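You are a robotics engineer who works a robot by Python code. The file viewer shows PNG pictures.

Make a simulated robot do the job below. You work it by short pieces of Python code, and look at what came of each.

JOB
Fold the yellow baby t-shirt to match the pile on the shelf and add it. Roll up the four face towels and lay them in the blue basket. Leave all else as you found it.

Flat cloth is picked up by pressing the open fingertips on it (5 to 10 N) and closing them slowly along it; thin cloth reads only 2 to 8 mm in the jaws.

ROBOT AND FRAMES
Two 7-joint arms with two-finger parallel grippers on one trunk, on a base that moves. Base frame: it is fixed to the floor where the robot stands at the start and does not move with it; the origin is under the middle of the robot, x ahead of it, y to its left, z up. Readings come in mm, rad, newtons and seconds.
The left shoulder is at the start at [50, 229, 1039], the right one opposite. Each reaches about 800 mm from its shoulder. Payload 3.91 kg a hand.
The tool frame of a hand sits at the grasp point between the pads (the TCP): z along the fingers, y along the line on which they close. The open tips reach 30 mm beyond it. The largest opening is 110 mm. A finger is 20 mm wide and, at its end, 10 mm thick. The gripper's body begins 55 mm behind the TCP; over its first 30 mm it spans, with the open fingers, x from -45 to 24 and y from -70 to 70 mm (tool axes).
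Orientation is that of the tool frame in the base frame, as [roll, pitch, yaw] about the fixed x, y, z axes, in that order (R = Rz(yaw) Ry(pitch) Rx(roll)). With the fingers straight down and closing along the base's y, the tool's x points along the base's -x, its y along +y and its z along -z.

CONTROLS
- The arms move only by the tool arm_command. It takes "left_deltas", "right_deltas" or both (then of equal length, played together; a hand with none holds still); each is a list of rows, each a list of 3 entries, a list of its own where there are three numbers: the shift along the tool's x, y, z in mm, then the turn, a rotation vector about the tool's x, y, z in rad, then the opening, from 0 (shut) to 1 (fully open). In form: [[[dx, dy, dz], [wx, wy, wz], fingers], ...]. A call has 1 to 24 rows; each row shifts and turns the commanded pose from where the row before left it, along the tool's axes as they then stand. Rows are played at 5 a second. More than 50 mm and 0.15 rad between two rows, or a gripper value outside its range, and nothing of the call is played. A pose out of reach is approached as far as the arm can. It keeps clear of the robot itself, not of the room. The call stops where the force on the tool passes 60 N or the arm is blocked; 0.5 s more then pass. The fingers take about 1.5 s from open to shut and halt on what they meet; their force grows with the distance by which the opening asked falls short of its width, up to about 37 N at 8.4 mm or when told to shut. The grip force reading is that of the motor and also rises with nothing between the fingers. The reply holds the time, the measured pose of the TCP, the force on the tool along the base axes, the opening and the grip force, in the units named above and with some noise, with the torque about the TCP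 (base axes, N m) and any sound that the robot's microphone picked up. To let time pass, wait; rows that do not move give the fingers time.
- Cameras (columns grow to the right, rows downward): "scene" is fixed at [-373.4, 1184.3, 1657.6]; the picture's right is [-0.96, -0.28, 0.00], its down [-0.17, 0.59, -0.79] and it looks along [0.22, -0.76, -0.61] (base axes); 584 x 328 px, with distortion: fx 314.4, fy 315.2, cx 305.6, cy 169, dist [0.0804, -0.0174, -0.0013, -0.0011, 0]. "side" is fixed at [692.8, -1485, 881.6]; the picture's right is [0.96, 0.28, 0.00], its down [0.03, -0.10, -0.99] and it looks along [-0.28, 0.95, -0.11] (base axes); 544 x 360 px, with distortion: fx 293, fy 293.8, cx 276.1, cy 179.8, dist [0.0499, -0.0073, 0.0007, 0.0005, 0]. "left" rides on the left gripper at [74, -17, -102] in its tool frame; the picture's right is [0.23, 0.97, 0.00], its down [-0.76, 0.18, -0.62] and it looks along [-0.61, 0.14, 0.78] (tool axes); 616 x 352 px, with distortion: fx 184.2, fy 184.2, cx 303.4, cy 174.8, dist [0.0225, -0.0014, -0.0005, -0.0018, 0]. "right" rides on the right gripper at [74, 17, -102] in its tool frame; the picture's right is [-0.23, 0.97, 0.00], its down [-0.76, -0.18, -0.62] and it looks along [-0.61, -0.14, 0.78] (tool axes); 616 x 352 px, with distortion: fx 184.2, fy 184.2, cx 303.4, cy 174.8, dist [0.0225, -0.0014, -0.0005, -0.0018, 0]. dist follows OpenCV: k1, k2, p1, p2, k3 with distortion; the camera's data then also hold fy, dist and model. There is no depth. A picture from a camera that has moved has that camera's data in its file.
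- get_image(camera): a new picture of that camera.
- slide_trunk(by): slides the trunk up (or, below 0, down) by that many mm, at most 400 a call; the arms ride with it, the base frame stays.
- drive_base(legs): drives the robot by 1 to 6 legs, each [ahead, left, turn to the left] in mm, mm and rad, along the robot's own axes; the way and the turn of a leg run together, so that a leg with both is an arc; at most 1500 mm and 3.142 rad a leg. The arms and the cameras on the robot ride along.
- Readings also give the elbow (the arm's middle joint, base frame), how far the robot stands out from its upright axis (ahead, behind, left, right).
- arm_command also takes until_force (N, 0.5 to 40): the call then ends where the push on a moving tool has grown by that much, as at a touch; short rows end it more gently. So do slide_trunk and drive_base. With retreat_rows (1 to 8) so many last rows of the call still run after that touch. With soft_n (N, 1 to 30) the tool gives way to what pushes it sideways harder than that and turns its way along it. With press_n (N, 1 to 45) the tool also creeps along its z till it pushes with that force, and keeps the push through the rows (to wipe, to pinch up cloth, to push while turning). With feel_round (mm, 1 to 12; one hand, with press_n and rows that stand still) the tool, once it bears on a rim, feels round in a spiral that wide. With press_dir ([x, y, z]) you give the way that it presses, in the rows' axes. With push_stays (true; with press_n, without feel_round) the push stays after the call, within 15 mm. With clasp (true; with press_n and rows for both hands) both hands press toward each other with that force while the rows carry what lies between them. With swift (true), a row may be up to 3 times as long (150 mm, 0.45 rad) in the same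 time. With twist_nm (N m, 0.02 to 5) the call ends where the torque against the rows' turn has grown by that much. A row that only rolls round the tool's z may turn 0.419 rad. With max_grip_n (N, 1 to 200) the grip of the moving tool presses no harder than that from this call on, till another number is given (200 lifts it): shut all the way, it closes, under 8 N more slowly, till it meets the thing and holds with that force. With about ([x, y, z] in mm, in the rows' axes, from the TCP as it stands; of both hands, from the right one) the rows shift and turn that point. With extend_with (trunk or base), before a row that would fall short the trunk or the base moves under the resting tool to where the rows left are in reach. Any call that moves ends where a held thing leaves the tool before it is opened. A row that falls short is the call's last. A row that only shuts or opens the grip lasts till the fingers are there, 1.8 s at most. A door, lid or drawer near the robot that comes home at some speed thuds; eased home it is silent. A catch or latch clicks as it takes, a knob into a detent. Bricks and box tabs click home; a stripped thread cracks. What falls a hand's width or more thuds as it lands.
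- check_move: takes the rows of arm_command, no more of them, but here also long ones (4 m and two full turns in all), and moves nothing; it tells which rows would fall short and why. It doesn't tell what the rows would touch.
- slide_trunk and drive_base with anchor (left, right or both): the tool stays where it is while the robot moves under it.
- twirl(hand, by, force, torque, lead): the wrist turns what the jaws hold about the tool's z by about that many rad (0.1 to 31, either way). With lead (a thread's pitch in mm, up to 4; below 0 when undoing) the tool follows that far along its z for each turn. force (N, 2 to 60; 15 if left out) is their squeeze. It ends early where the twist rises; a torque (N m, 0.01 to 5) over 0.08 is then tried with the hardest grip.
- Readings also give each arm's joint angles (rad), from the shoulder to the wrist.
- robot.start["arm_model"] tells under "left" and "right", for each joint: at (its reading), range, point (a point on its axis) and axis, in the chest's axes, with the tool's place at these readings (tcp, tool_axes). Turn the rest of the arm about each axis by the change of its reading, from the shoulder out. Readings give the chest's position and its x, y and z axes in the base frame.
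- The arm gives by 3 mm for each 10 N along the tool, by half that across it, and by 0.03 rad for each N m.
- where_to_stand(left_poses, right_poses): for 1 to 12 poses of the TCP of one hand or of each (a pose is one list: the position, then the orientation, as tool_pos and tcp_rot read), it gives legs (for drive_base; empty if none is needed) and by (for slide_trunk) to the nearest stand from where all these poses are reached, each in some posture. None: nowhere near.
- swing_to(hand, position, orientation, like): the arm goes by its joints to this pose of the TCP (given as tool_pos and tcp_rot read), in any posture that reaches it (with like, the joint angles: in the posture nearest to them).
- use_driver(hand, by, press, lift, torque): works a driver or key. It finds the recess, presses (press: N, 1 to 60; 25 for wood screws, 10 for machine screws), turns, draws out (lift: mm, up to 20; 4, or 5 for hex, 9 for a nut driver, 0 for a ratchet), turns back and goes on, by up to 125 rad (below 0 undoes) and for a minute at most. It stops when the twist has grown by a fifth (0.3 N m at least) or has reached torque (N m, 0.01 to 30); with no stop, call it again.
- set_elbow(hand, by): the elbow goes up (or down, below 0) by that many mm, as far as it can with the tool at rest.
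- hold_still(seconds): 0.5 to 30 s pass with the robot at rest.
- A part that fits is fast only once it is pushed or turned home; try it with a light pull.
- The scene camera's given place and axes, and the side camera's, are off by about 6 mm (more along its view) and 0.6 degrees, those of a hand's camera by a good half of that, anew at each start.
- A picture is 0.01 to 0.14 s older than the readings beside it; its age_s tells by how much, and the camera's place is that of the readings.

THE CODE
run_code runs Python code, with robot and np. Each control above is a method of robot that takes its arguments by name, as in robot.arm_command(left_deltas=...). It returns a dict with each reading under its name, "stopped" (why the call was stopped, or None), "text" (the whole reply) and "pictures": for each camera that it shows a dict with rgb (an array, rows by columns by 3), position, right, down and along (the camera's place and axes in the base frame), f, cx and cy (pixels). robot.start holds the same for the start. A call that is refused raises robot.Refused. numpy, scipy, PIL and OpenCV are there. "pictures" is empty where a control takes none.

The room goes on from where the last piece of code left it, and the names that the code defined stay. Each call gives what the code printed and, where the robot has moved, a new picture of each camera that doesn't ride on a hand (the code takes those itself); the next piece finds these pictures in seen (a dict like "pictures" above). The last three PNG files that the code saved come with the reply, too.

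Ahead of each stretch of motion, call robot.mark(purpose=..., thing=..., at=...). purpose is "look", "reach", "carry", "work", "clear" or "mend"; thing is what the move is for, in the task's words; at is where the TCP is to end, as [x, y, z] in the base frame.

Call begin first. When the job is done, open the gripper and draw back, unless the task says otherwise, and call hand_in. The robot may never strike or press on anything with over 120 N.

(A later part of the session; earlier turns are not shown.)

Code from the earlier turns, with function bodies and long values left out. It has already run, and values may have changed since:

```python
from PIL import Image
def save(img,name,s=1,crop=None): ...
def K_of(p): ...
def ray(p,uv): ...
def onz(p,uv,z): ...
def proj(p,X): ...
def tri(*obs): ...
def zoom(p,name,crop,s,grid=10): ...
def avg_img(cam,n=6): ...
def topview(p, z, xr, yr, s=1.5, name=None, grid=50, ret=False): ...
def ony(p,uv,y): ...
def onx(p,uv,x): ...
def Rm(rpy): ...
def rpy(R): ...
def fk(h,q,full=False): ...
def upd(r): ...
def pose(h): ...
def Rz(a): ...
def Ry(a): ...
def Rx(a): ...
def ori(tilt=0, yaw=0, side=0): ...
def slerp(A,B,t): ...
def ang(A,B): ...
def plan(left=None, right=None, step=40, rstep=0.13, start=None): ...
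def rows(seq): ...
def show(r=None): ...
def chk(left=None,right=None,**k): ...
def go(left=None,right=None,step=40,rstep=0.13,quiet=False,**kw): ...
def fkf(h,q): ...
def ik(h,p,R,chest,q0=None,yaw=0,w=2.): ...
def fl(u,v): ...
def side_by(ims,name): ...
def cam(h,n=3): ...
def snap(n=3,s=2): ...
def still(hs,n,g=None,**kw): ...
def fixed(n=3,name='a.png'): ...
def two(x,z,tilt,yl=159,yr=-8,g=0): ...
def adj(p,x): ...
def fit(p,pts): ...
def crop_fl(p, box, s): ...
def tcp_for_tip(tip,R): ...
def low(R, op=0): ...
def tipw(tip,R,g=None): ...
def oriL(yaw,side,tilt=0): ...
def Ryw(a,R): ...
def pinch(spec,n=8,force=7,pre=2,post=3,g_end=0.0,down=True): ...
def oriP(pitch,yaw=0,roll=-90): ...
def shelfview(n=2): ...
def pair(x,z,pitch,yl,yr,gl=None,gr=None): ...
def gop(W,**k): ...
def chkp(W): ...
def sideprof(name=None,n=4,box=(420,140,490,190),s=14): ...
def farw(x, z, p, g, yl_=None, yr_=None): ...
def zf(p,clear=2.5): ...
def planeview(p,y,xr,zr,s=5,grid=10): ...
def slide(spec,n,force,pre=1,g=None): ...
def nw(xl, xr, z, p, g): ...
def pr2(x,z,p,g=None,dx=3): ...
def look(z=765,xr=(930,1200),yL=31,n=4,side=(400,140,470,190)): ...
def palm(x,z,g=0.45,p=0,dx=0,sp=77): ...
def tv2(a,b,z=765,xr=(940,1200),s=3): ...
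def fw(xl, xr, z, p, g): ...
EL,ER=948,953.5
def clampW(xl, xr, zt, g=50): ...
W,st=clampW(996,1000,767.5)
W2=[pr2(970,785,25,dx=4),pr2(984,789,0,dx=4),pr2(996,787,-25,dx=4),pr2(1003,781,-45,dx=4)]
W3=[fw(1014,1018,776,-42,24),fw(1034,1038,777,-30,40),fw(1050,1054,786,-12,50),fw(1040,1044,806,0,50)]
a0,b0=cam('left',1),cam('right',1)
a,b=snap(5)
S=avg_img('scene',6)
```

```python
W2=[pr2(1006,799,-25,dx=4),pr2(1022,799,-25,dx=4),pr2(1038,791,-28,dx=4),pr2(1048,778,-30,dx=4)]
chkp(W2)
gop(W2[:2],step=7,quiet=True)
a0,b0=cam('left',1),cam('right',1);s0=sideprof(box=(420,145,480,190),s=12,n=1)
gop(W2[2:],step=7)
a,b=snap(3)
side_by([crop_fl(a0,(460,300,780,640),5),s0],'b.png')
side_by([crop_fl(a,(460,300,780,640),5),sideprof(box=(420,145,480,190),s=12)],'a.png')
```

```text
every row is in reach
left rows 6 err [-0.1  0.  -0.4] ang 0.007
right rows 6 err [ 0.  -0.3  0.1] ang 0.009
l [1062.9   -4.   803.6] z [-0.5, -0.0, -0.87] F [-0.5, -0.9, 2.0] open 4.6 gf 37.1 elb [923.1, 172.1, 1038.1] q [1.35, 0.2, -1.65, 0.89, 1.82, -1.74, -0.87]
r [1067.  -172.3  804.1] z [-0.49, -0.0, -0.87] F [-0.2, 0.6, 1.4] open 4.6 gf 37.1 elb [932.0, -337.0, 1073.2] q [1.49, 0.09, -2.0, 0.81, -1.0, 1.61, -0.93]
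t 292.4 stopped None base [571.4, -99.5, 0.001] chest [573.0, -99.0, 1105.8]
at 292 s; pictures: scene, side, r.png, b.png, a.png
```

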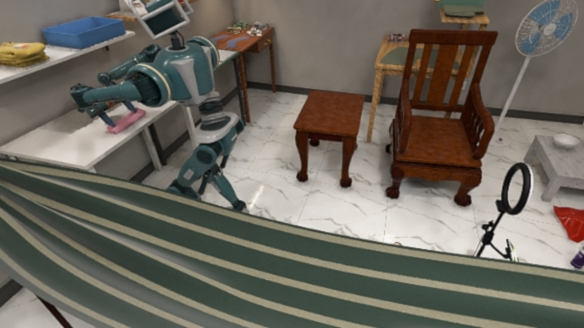

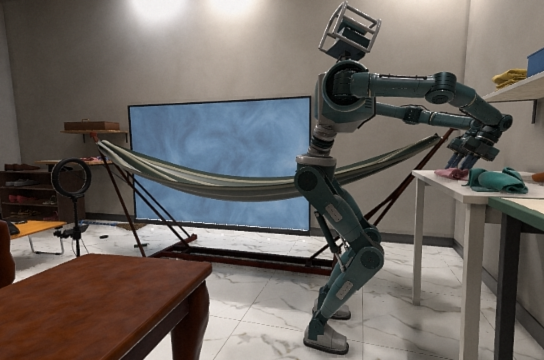

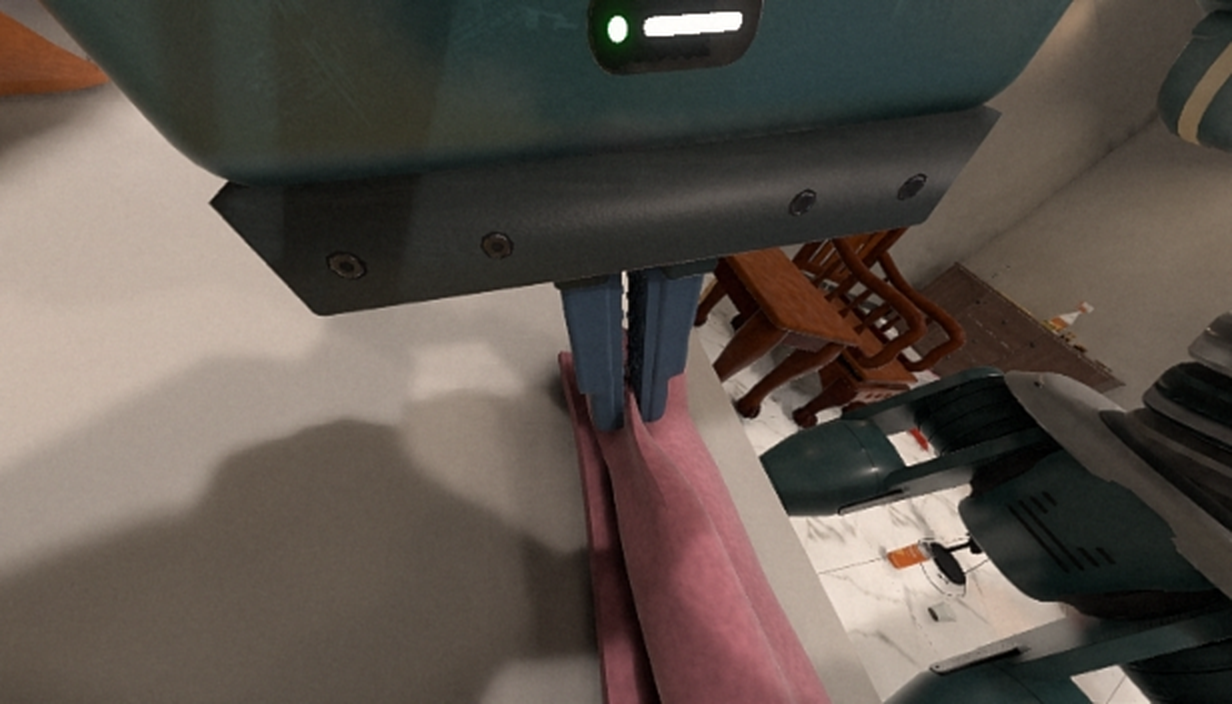

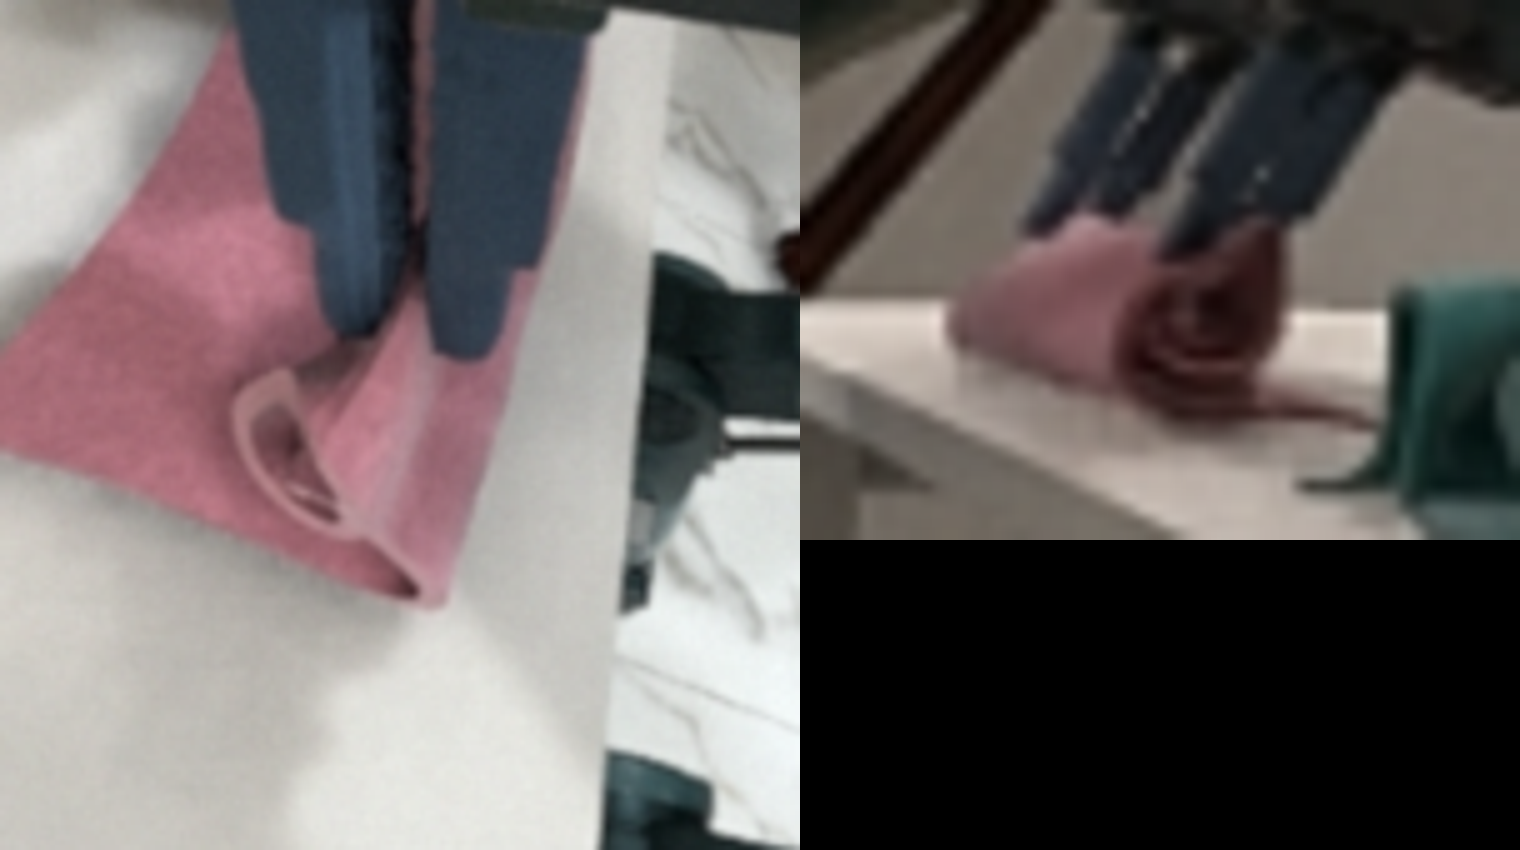

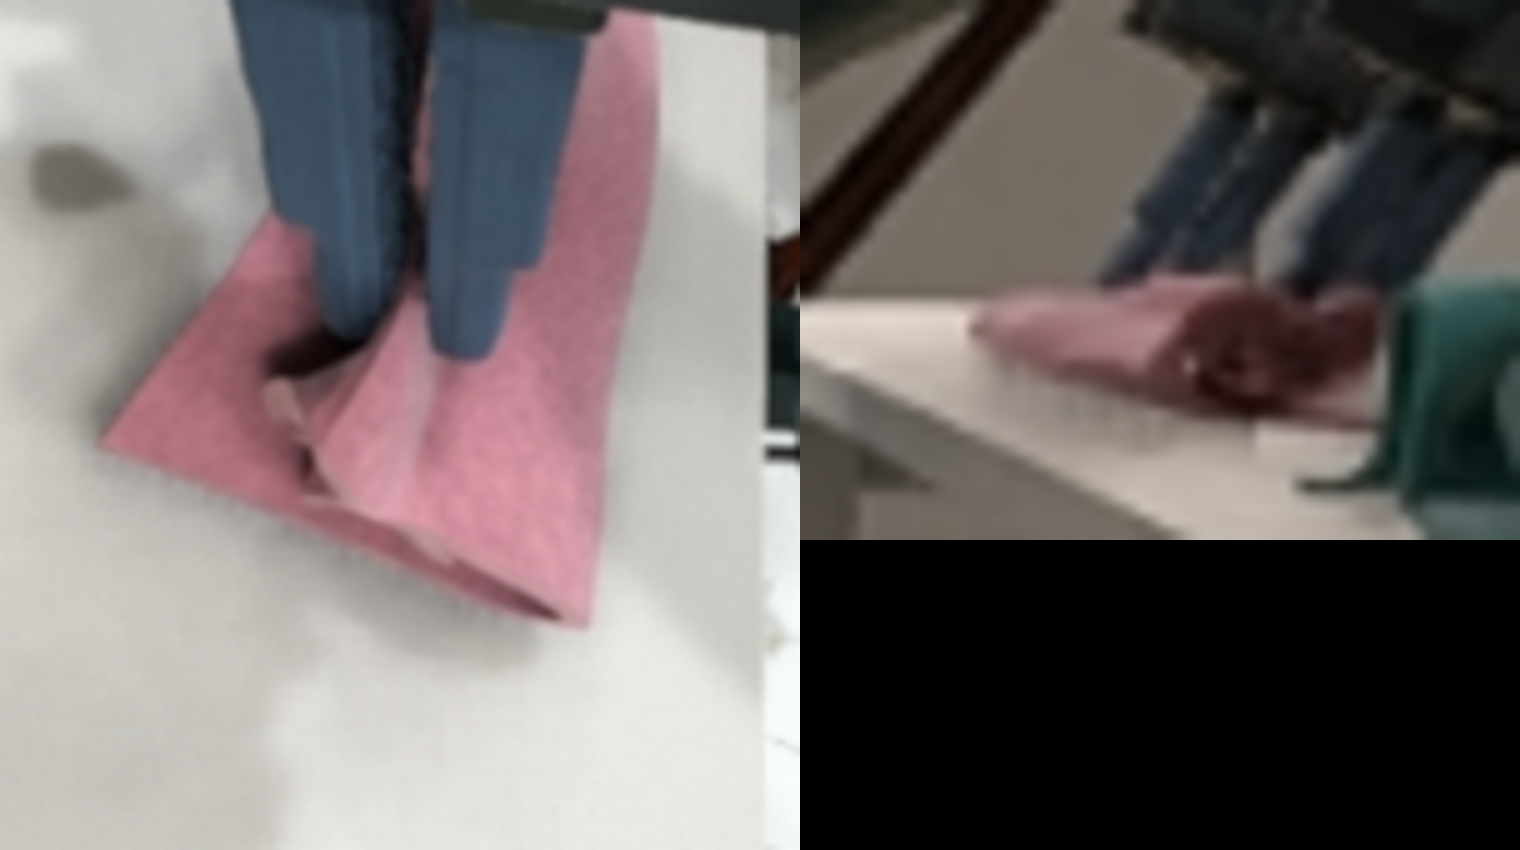

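```python
gop([pr2(1038,783,-28,dx=4),pr2(1038,785,-26,0.18,dx=4),pr2(1040,802,-15,0.45,dx=4),pr2(1022,808,0,0.8,dx=4)],step=[6,4,9,12],rstep=0.145)
a,b=snap(3)
side_by([topview(a,768,(930,1130),(-110,60),s=3,grid=20),topview(b,768,(930,1130),(-240,-70),s=3,grid=20)],'a.png')
side_by([crop_fl(a,(500,440,760,620),7),sideprof(box=(420,145,480,190),s=14)],'b.png')
```

```text
left rows 10 err [0.4 0.2 0.6] ang 0.003
right rows 10 err [-0.4  0.1 -0.1] ang 0.005
l [1022.4   -3.8  838.6] z [0.0, -0.0, -1.0] F [-0.1, 0.0, 0.4] open 88.2 gf 0.2 elb [899.9, 267.2, 1079.1] q [1.48, 0.52, -1.7, 1.72, 1.47, -1.41, -0.35]
r [1025.6 -171.9  837.9] z [-0.0, 0.0, -1.0] F [0.3, 0.2, -0.3] open 88.4 gf 0.1 elb [915.1, -417.1, 1163.0] q [1.8, 0.35, -2.12, 1.68, -1.38, 1.09, -0.35]
t 295.0 stopped None base [571.4, -99.5, 0.001] chest [573.3, -98.9, 1105.2]
at 295 s; pictures: scene, side, r.png, a.png, b.png
```

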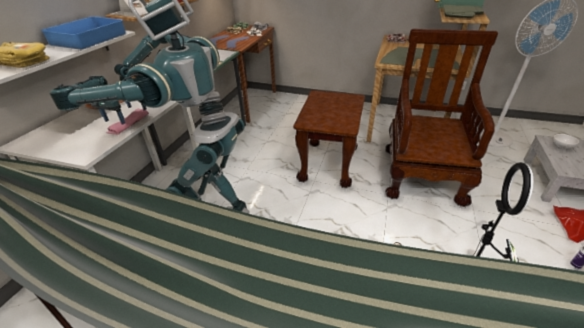

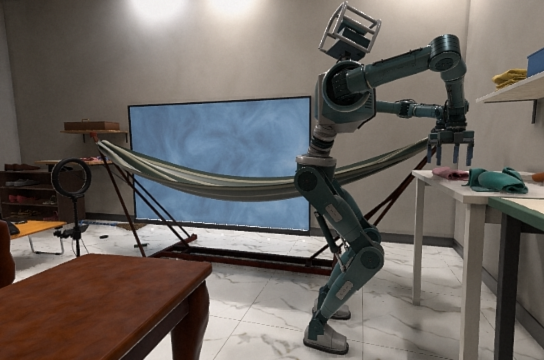

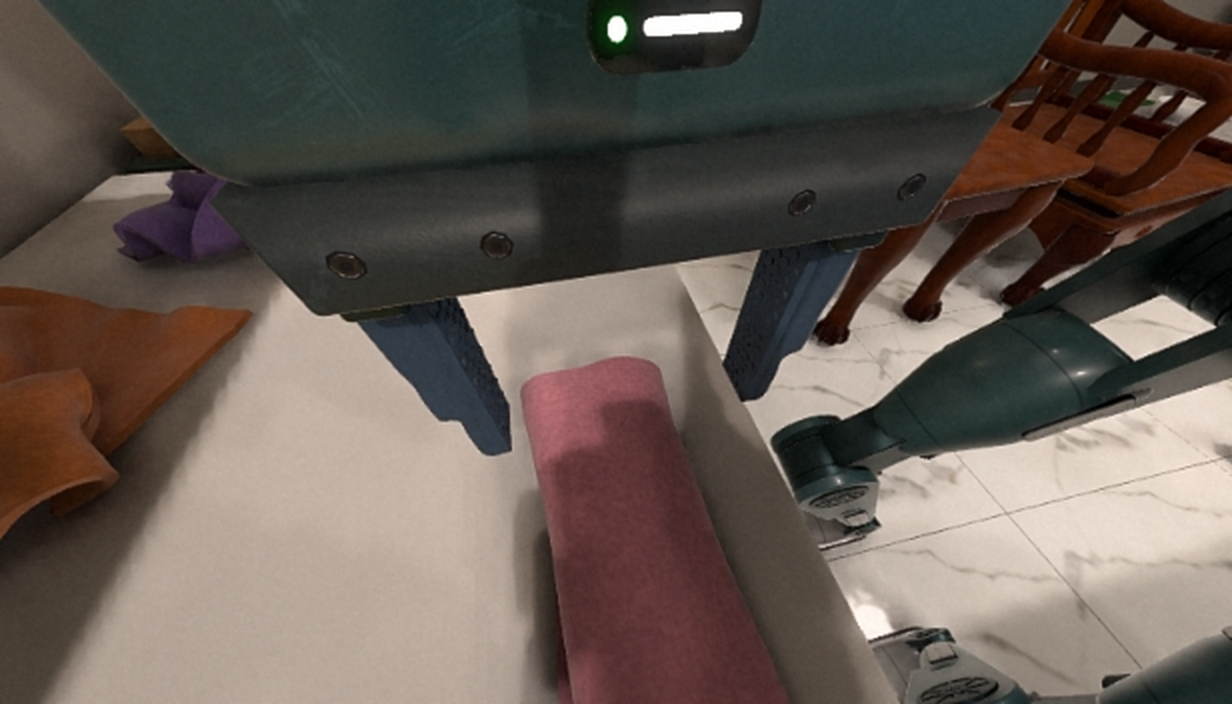

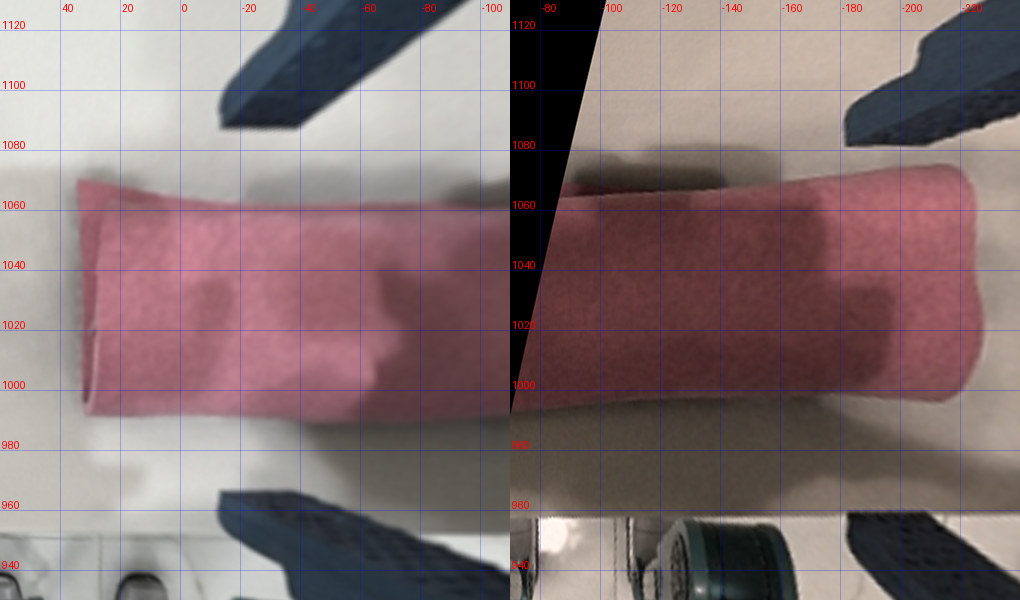

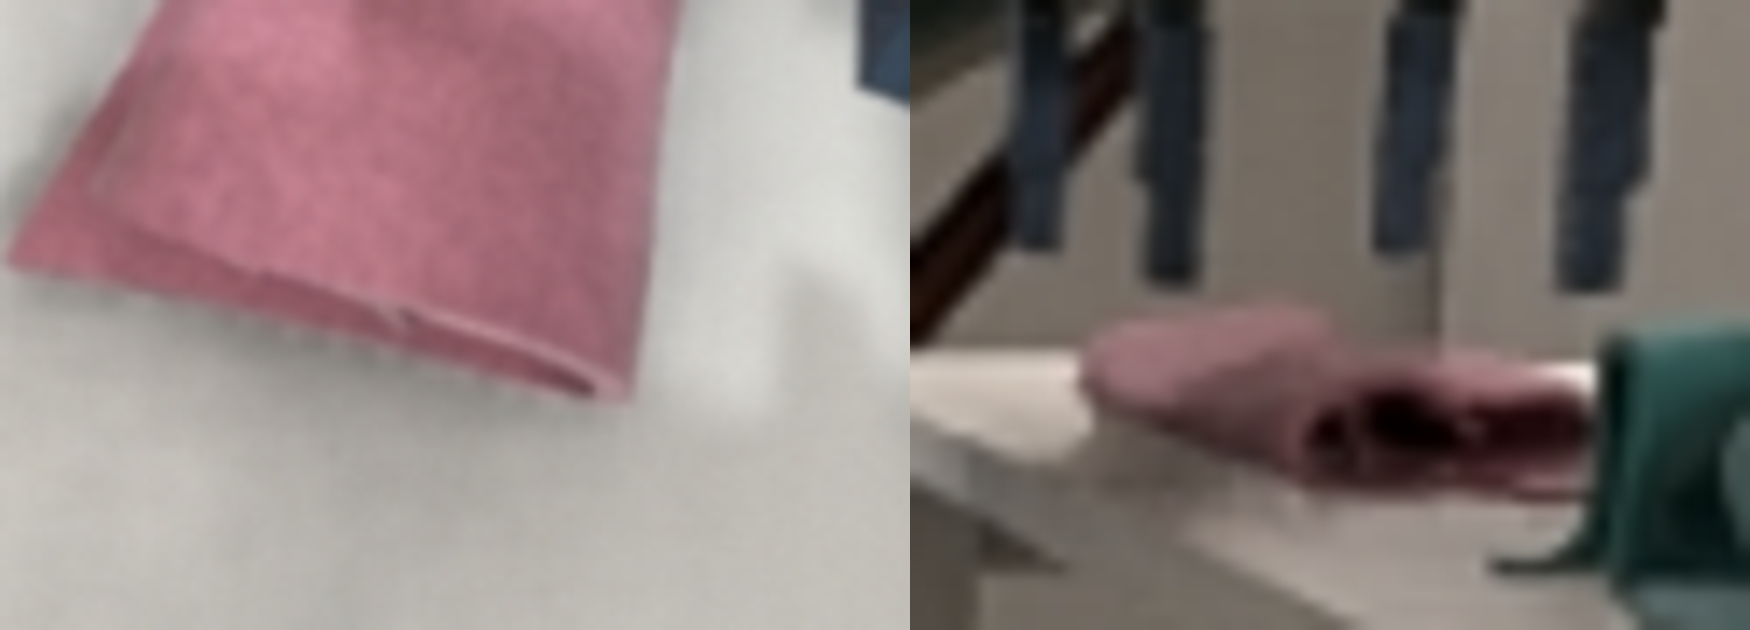

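```python
gop([pr2(1028,762,0,0.8,dx=6),pr2(1026,762,0,0.33,dx=6)],step=[14,0.3],quiet=True);show()
a,b=snap(3)
side_by([topview(a,768,(930,1130),(-110,60),s=3,grid=20),topview(b,768,(930,1130),(-240,-70),s=3,grid=20)],'a.png')
side_by([crop_fl(a,(480,340,760,600),6),sideprof(box=(420,145,480,190),s=14)],'b.png')
```

```text
l [1025.6   -3.3  791.2] z [0.0, -0.0, -1.0] F [-0.6, -0.2, 0.7] open 35.4 gf 0.6 elb [899.9, 260.1, 1052.9] q [1.4, 0.49, -1.74, 1.66, 1.4, -1.34, -0.38]
r [1032.3 -172.2  791.5] z [-0.0, 0.0, -1.0] F [-0.1, 0.3, 0.2] open 35.6 gf 0.1 elb [921.9, -408.0, 1133.0] q [1.7, 0.32, -2.15, 1.59, -1.44, 1.03, -0.37]
t 304.2 stopped None base [571.4, -99.5, 0.001] chest [573.2, -98.9, 1105.3]
at 304 s; pictures: scene, side, r.png, a.png, b.png
```

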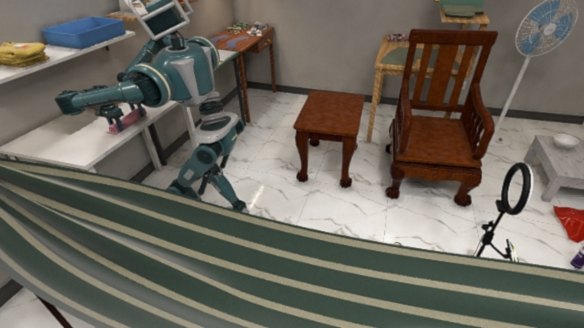

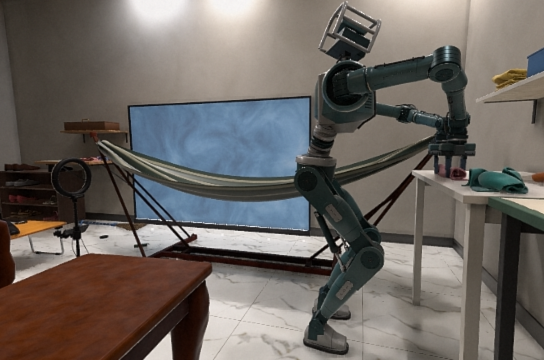

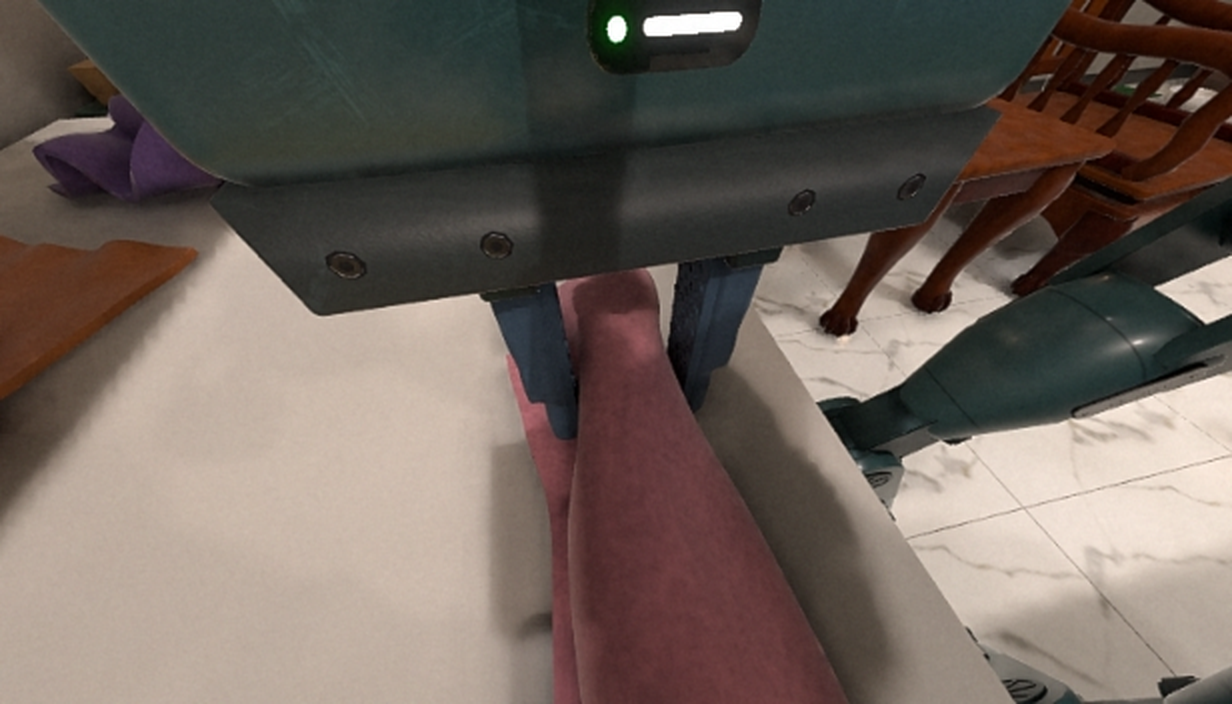

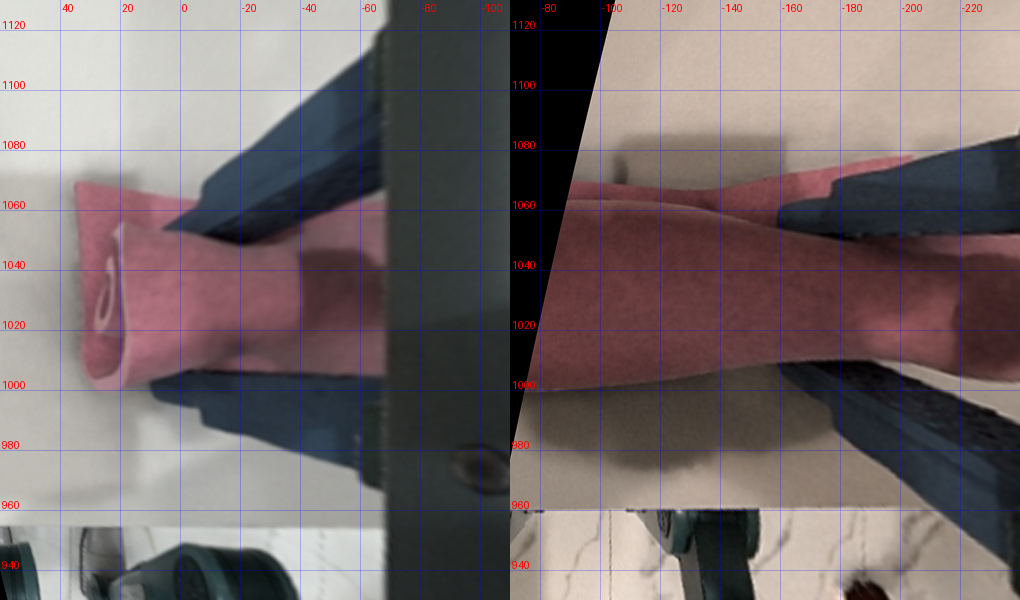

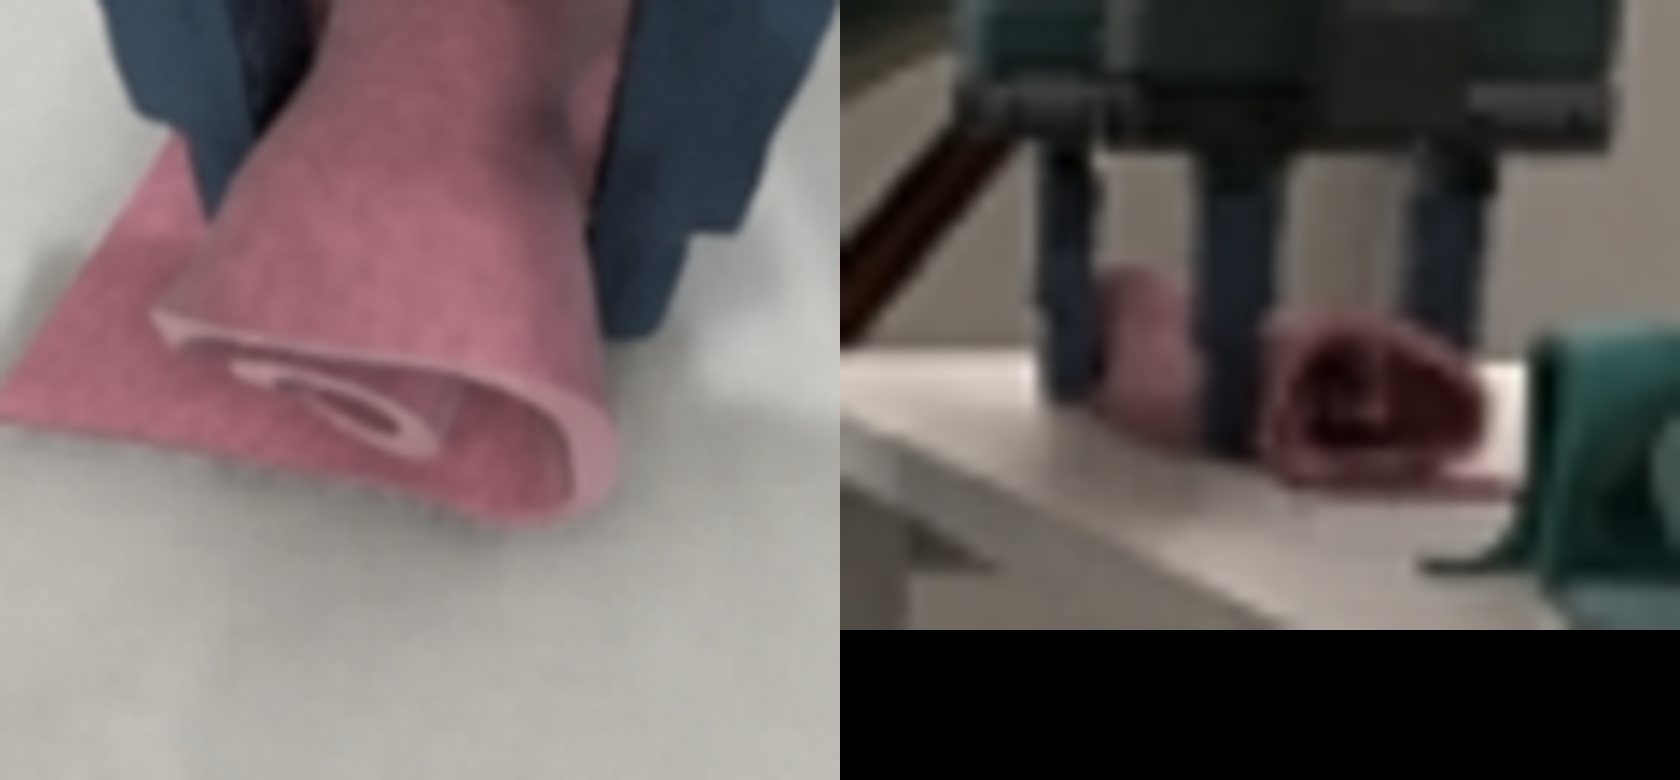

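```python
W2=[pr2(1018,763,0,0.17,dx=5),pr2(1008,771,-22,dx=4),pr2(1003,777,-45,dx=4)]
gop(W2,step=[3,20,20],rstep=0.145,quiet=True)
a0,b0=cam('left',1),cam('right',1);s0=sideprof(box=(420,145,480,190),s=12,n=1)
W3=[fw(1018,1022,770,-44,32),fw(1040,1044,773,-34,48),fw(1056,1060,782,-15,66),fw(1056,1060,800,0,80)]
gop(W3,step=9,rstep=0.145)
a,b=snap(3)
side_by([crop_fl(a0,(460,300,780,640),5),s0],'b.png')
side_by([crop_fl(a,(460,380,780,640),5),sideprof(box=(420,145,480,190),s=12)],'c.png')
side_by([topview(a,768,(930,1130),(-110,60),s=3,grid=20),topview(b,768,(930,1130),(-240,-70),s=3,grid=20)],'a.png')
```

```text
STOP stopped in row 7 (right hand): the held thing left the tool; the commanded pose is now the measured one
left rows 12 err [ 0.1  0.2 -0.1] ang 0.003
right rows 12 err [ 0.1 -0.8  0.5] ang 0.006
l [1016.1   -3.8  829.9] z [0.0, 0.0, -1.0] F [-0.3, 0.0, 0.8] open 80.1 gf 0.0 elb [899.9, 267.1, 1077.0] q [1.48, 0.52, -1.73, 1.74, 1.45, -1.39, -0.34]
r [1020.1 -172.8  830.5] z [-0.0, 0.01, -1.0] F [0.2, -0.2, 0.6] open 80.3 gf 0.1 elb [915.9, -417.0, 1161.9] q [1.8, 0.35, -2.14, 1.7, -1.39, 1.06, -0.33]
t 309.1 stopped None base [571.4, -99.5, 0.001] chest [573.3, -99.0, 1105.5]
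at 309 s; pictures: scene, side, b.png, c.png, a.png
```

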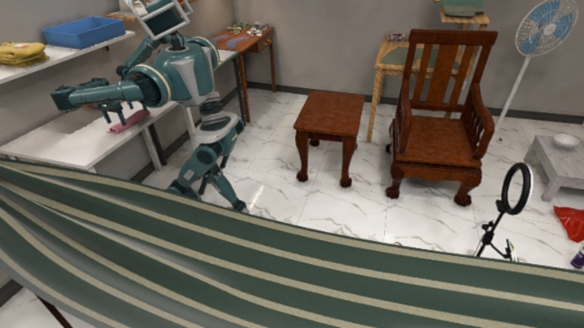

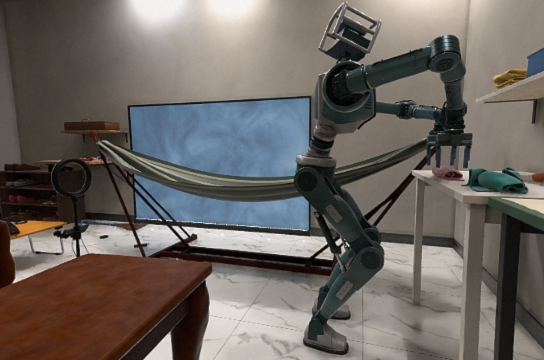

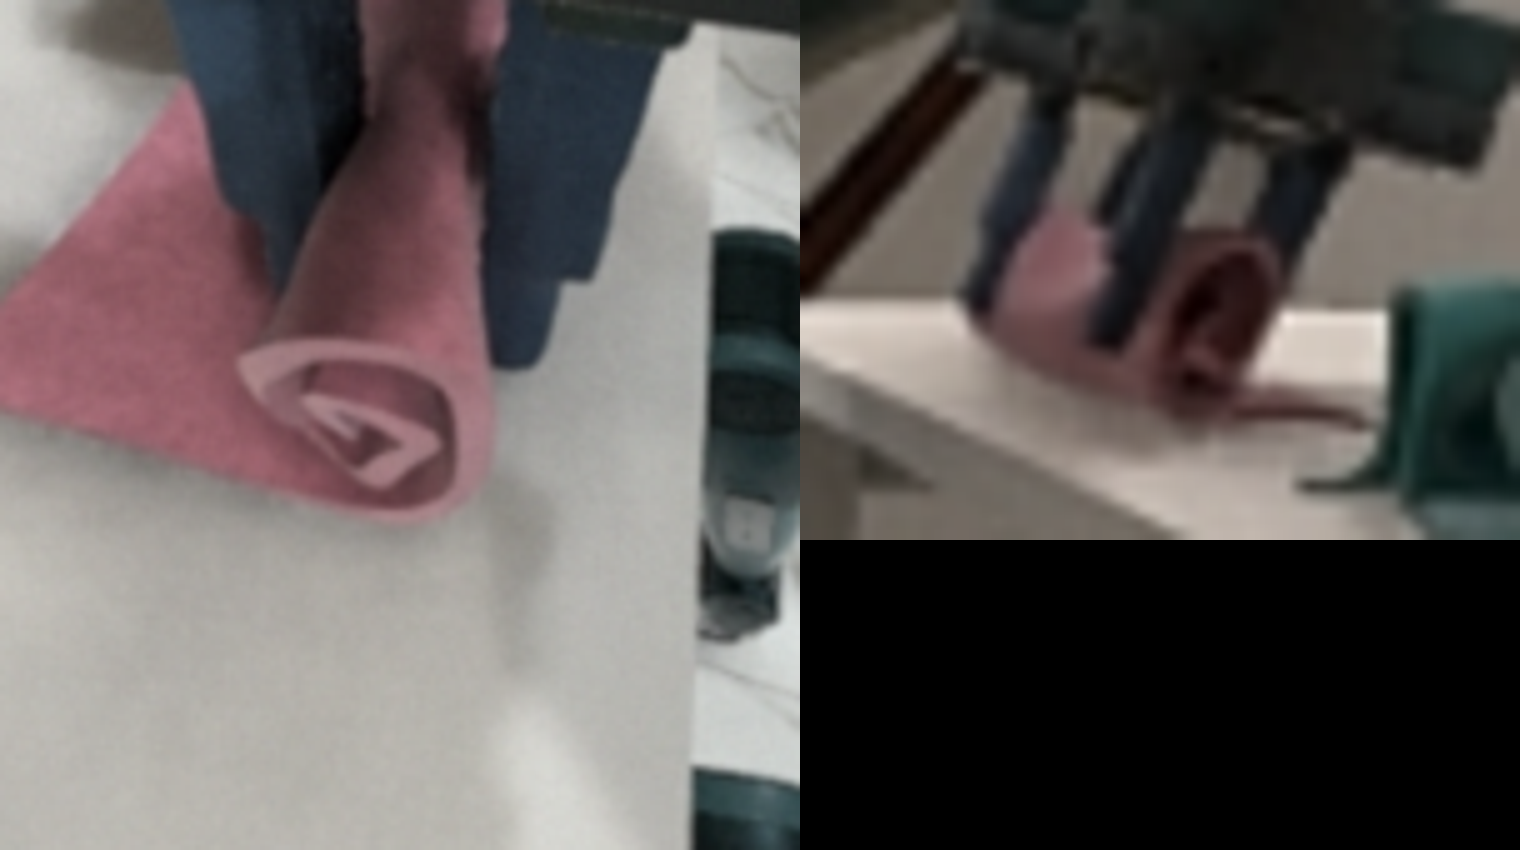

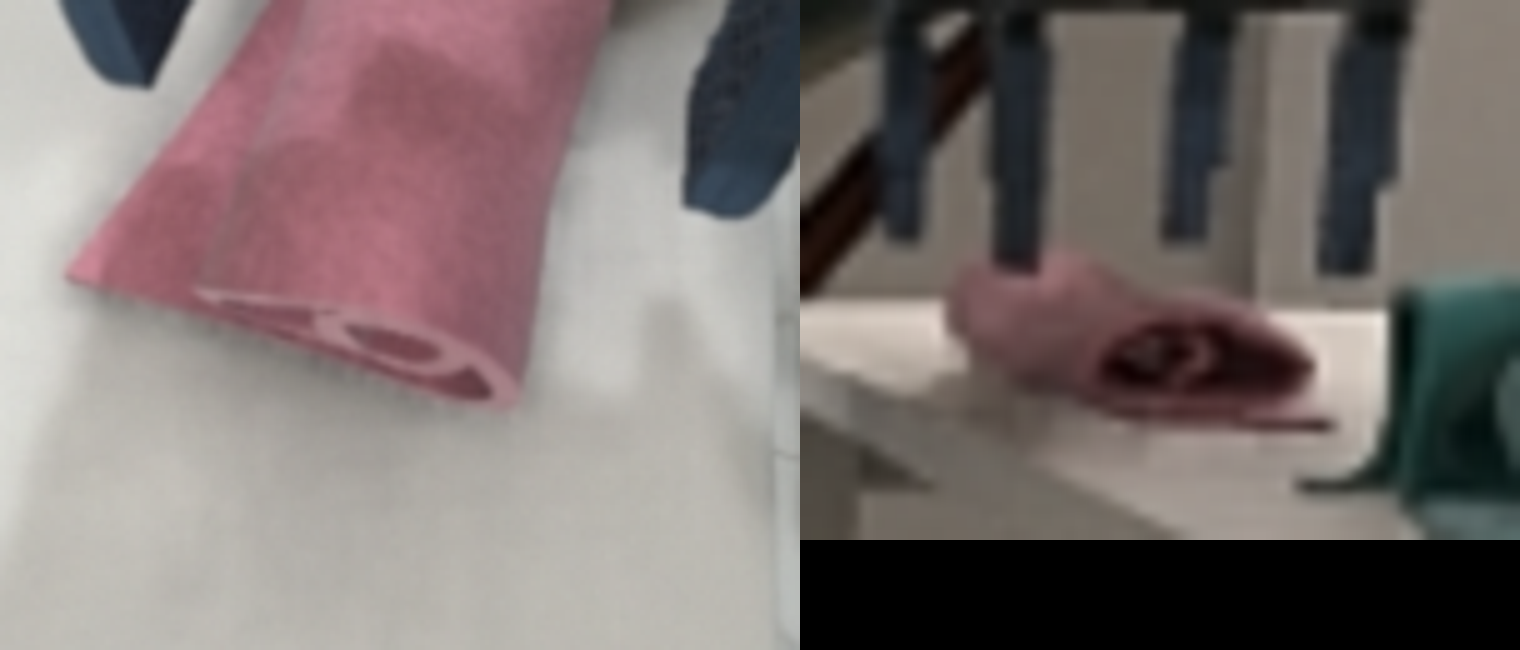

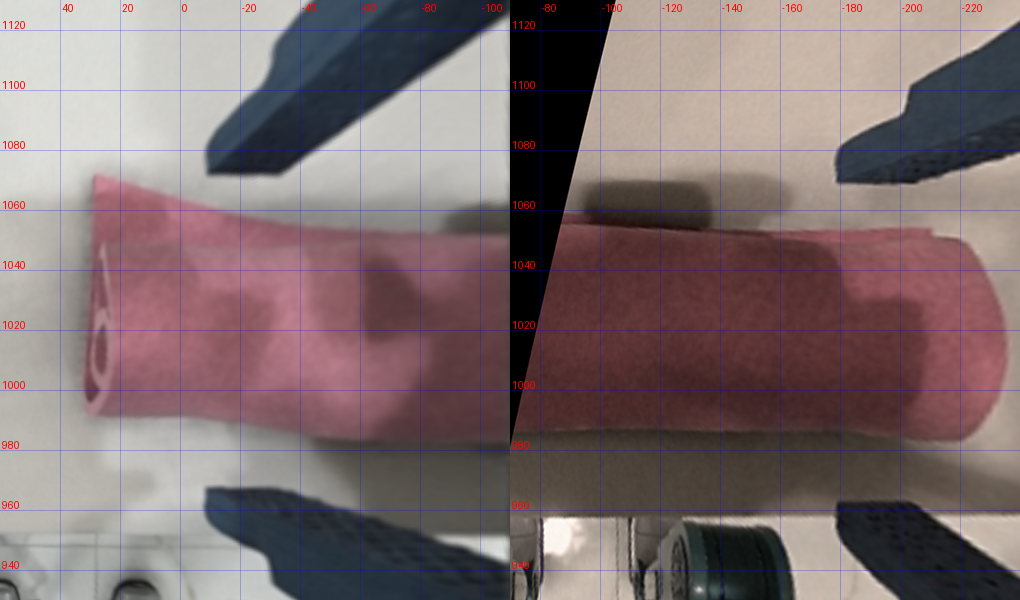

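```python
def gop2(W,step=40,**k):
    # run way points; go on after a 'held thing left' stop
    r=gop(W,step=step,**k)
    return r
gop([pr2(1021,762,0,0.73,dx=0),pr2(1012,762,0,0.3,dx=0),pr2(1008,762,0,0.0,dx=0)],step=[14,3,2],quiet=True)
r=still(['left','right'],1);show()
a,b=snap(2)
side_by([crop_fl(a,(460,300,780,640),5),sideprof(box=(420,145,480,190),s=12)],'b.png')
side_by([topview(a,762,(930,1130),(-110,60),s=3,grid=20),topview(b,762,(930,1130),(-240,-70),s=3,grid=20)],'a.png')
```

```text
l [1007.5   -4.8  792.2] z [0.0, 0.0, -1.0] F [-0.4, -0.7, 0.7] open 9.9 gf 36.5 elb [898.1, 264.9, 1055.8] q [1.41, 0.51, -1.76, 1.73, 1.38, -1.34, -0.31]
r [1008.1 -171.6  792.3] z [0.01, 0.0, -1.0] F [-0.1, 0.8, 1.4] open 11.2 gf 36.9 elb [921.1, -411.2, 1142.1] q [1.73, 0.32, -2.18, 1.7, -1.48, 1.0, -0.26]
t 311.6 stopped None base [571.4, -99.5, 0.001] chest [573.1, -98.9, 1105.4]
at 312 s; pictures: scene, side, r.png, b.png, a.png
```

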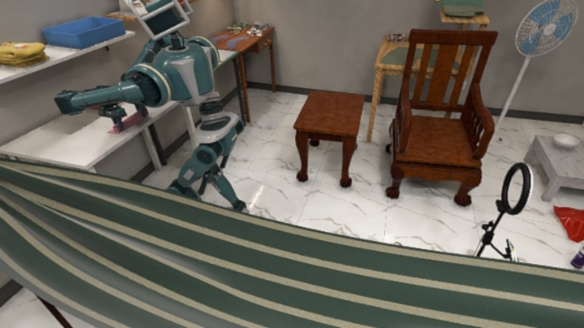

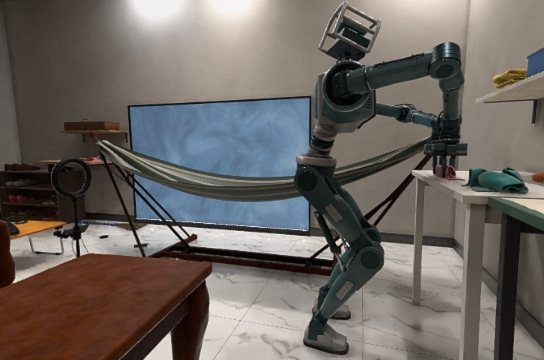

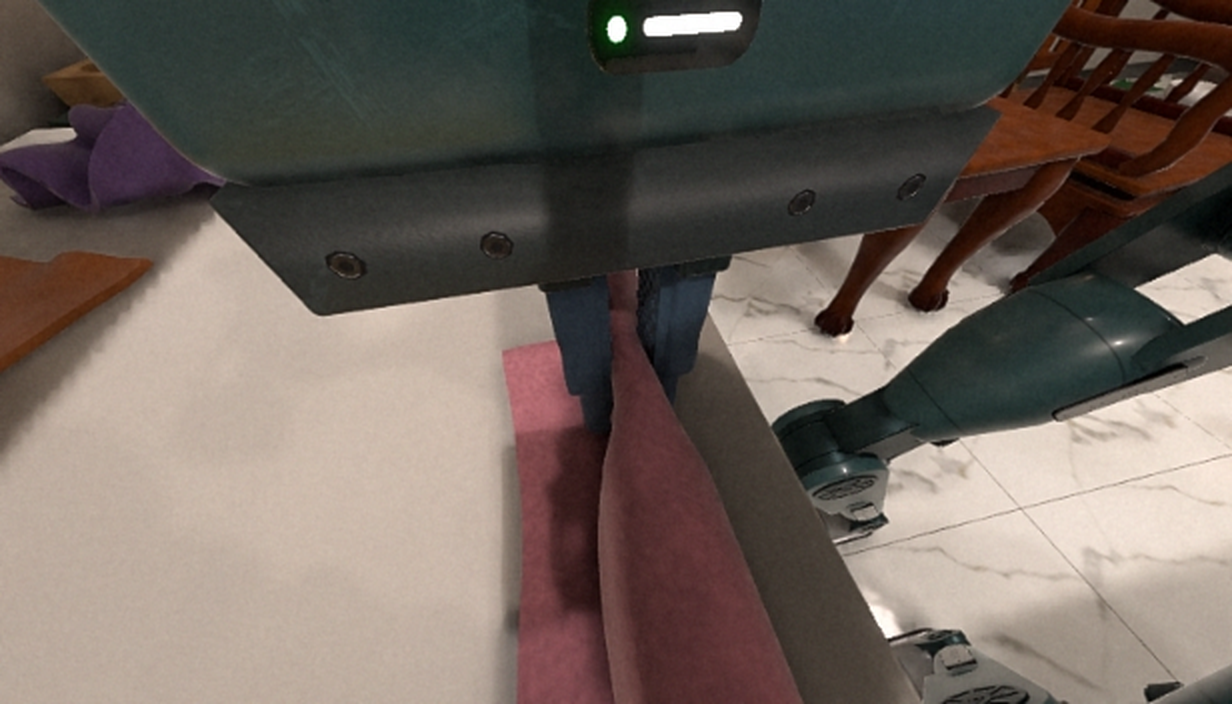

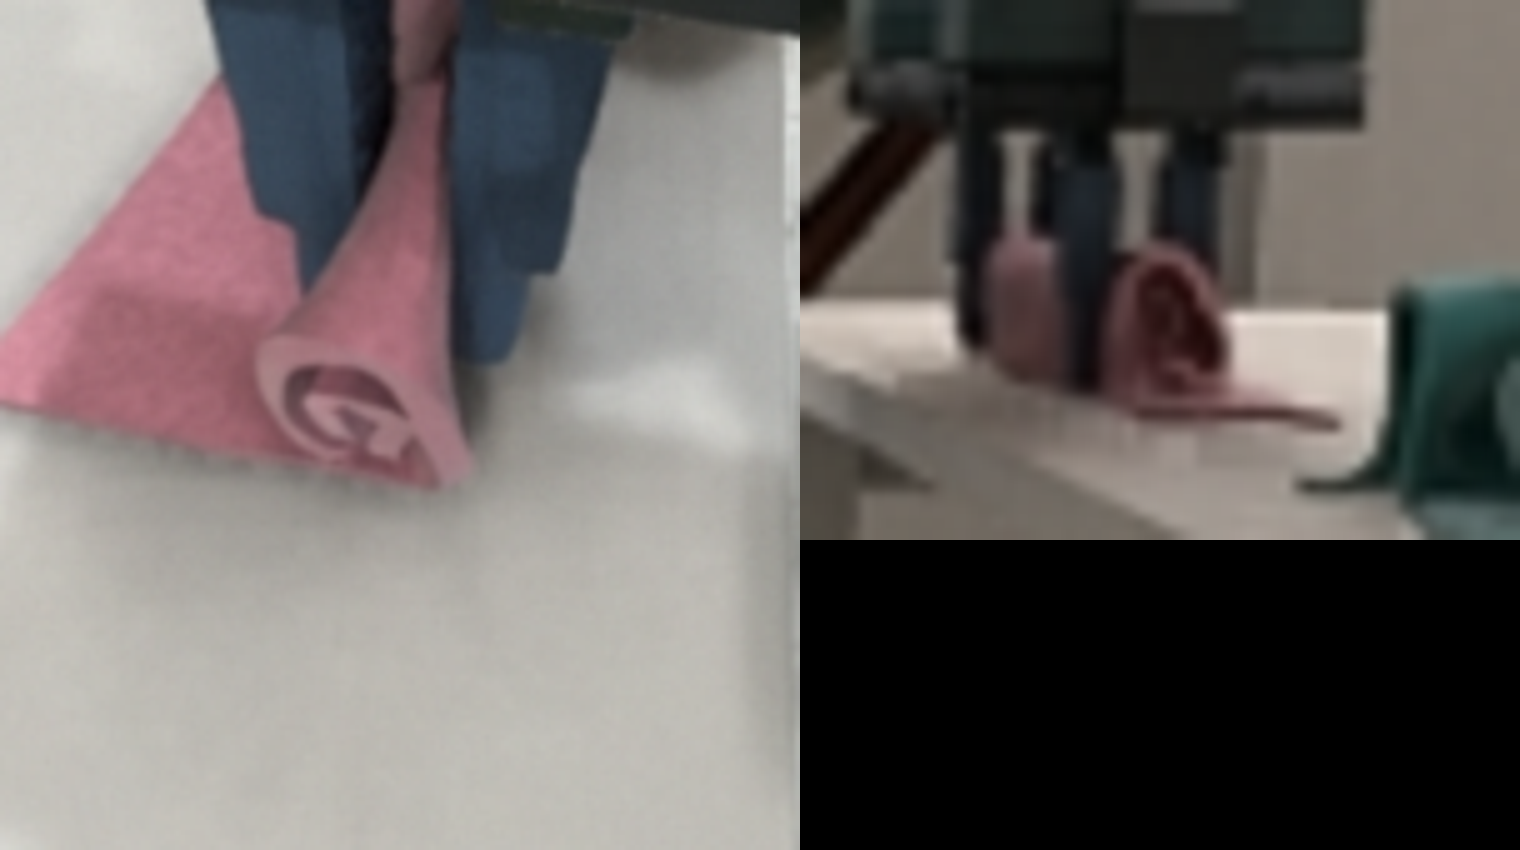

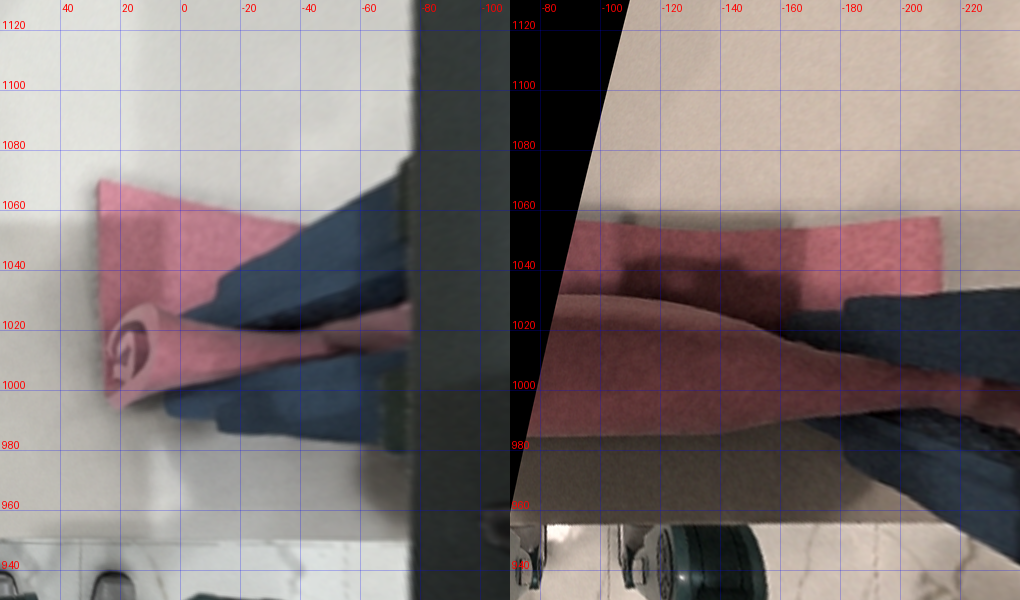

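```python
W2=[pr2(1002,768,-24,dx=2),pr2(996,775,-50,dx=2)]
W3=[fw(1010,1012,769,-48,24),fw(1030,1032,772,-40,36),fw(1050,1052,776,-28,48),fw(1058,1060,800,-5,76)]
chkp(W2+W3)
gop(W2,rstep=0.145,quiet=True)
a0,b0=cam('left',1),cam('right',1);s0=sideprof(box=(420,145,480,190),s=12,n=1)
gop(W3,step=[9,9,9,14],rstep=0.145)
a,b=snap(3)
side_by([crop_fl(a0,(460,300,780,640),5),s0],'b.png')
side_by([crop_fl(a,(460,380,780,640),5),sideprof(box=(420,145,480,190),s=12)],'c.png')
side_by([topview(a,768,(930,1130),(-110,60),s=3,grid=20),topview(b,768,(930,1130),(-240,-70),s=3,grid=20)],'a.png')
```

```text
every row is in reach
left rows 8 err [ 0.8  0.  -0.3] ang 0.009
right rows 8 err [ 0.3 -0.1 -0.6] ang 0.005
l [1023.6   -4.   832.9] z [-0.1, 0.0, -1.0] F [-0.3, -0.1, 0.4] open 76.1 gf 0.0 elb [906.0, 257.0, 1082.1] q [1.5, 0.48, -1.74, 1.63, 1.58, -1.42, -0.42]
r [1025.1 -172.1  832.6] z [-0.09, -0.0, -1.0] F [0.5, 0.3, 0.0] open 75.9 gf 0.1 elb [919.0, -410.0, 1156.8] q [1.78, 0.32, -2.12, 1.6, -1.27, 1.13, -0.44]
t 315.7 stopped None base [571.4, -99.5, 0.001] chest [573.4, -99.1, 1105.7]
at 316 s; pictures: scene, side, b.png, c.png, a.png
```

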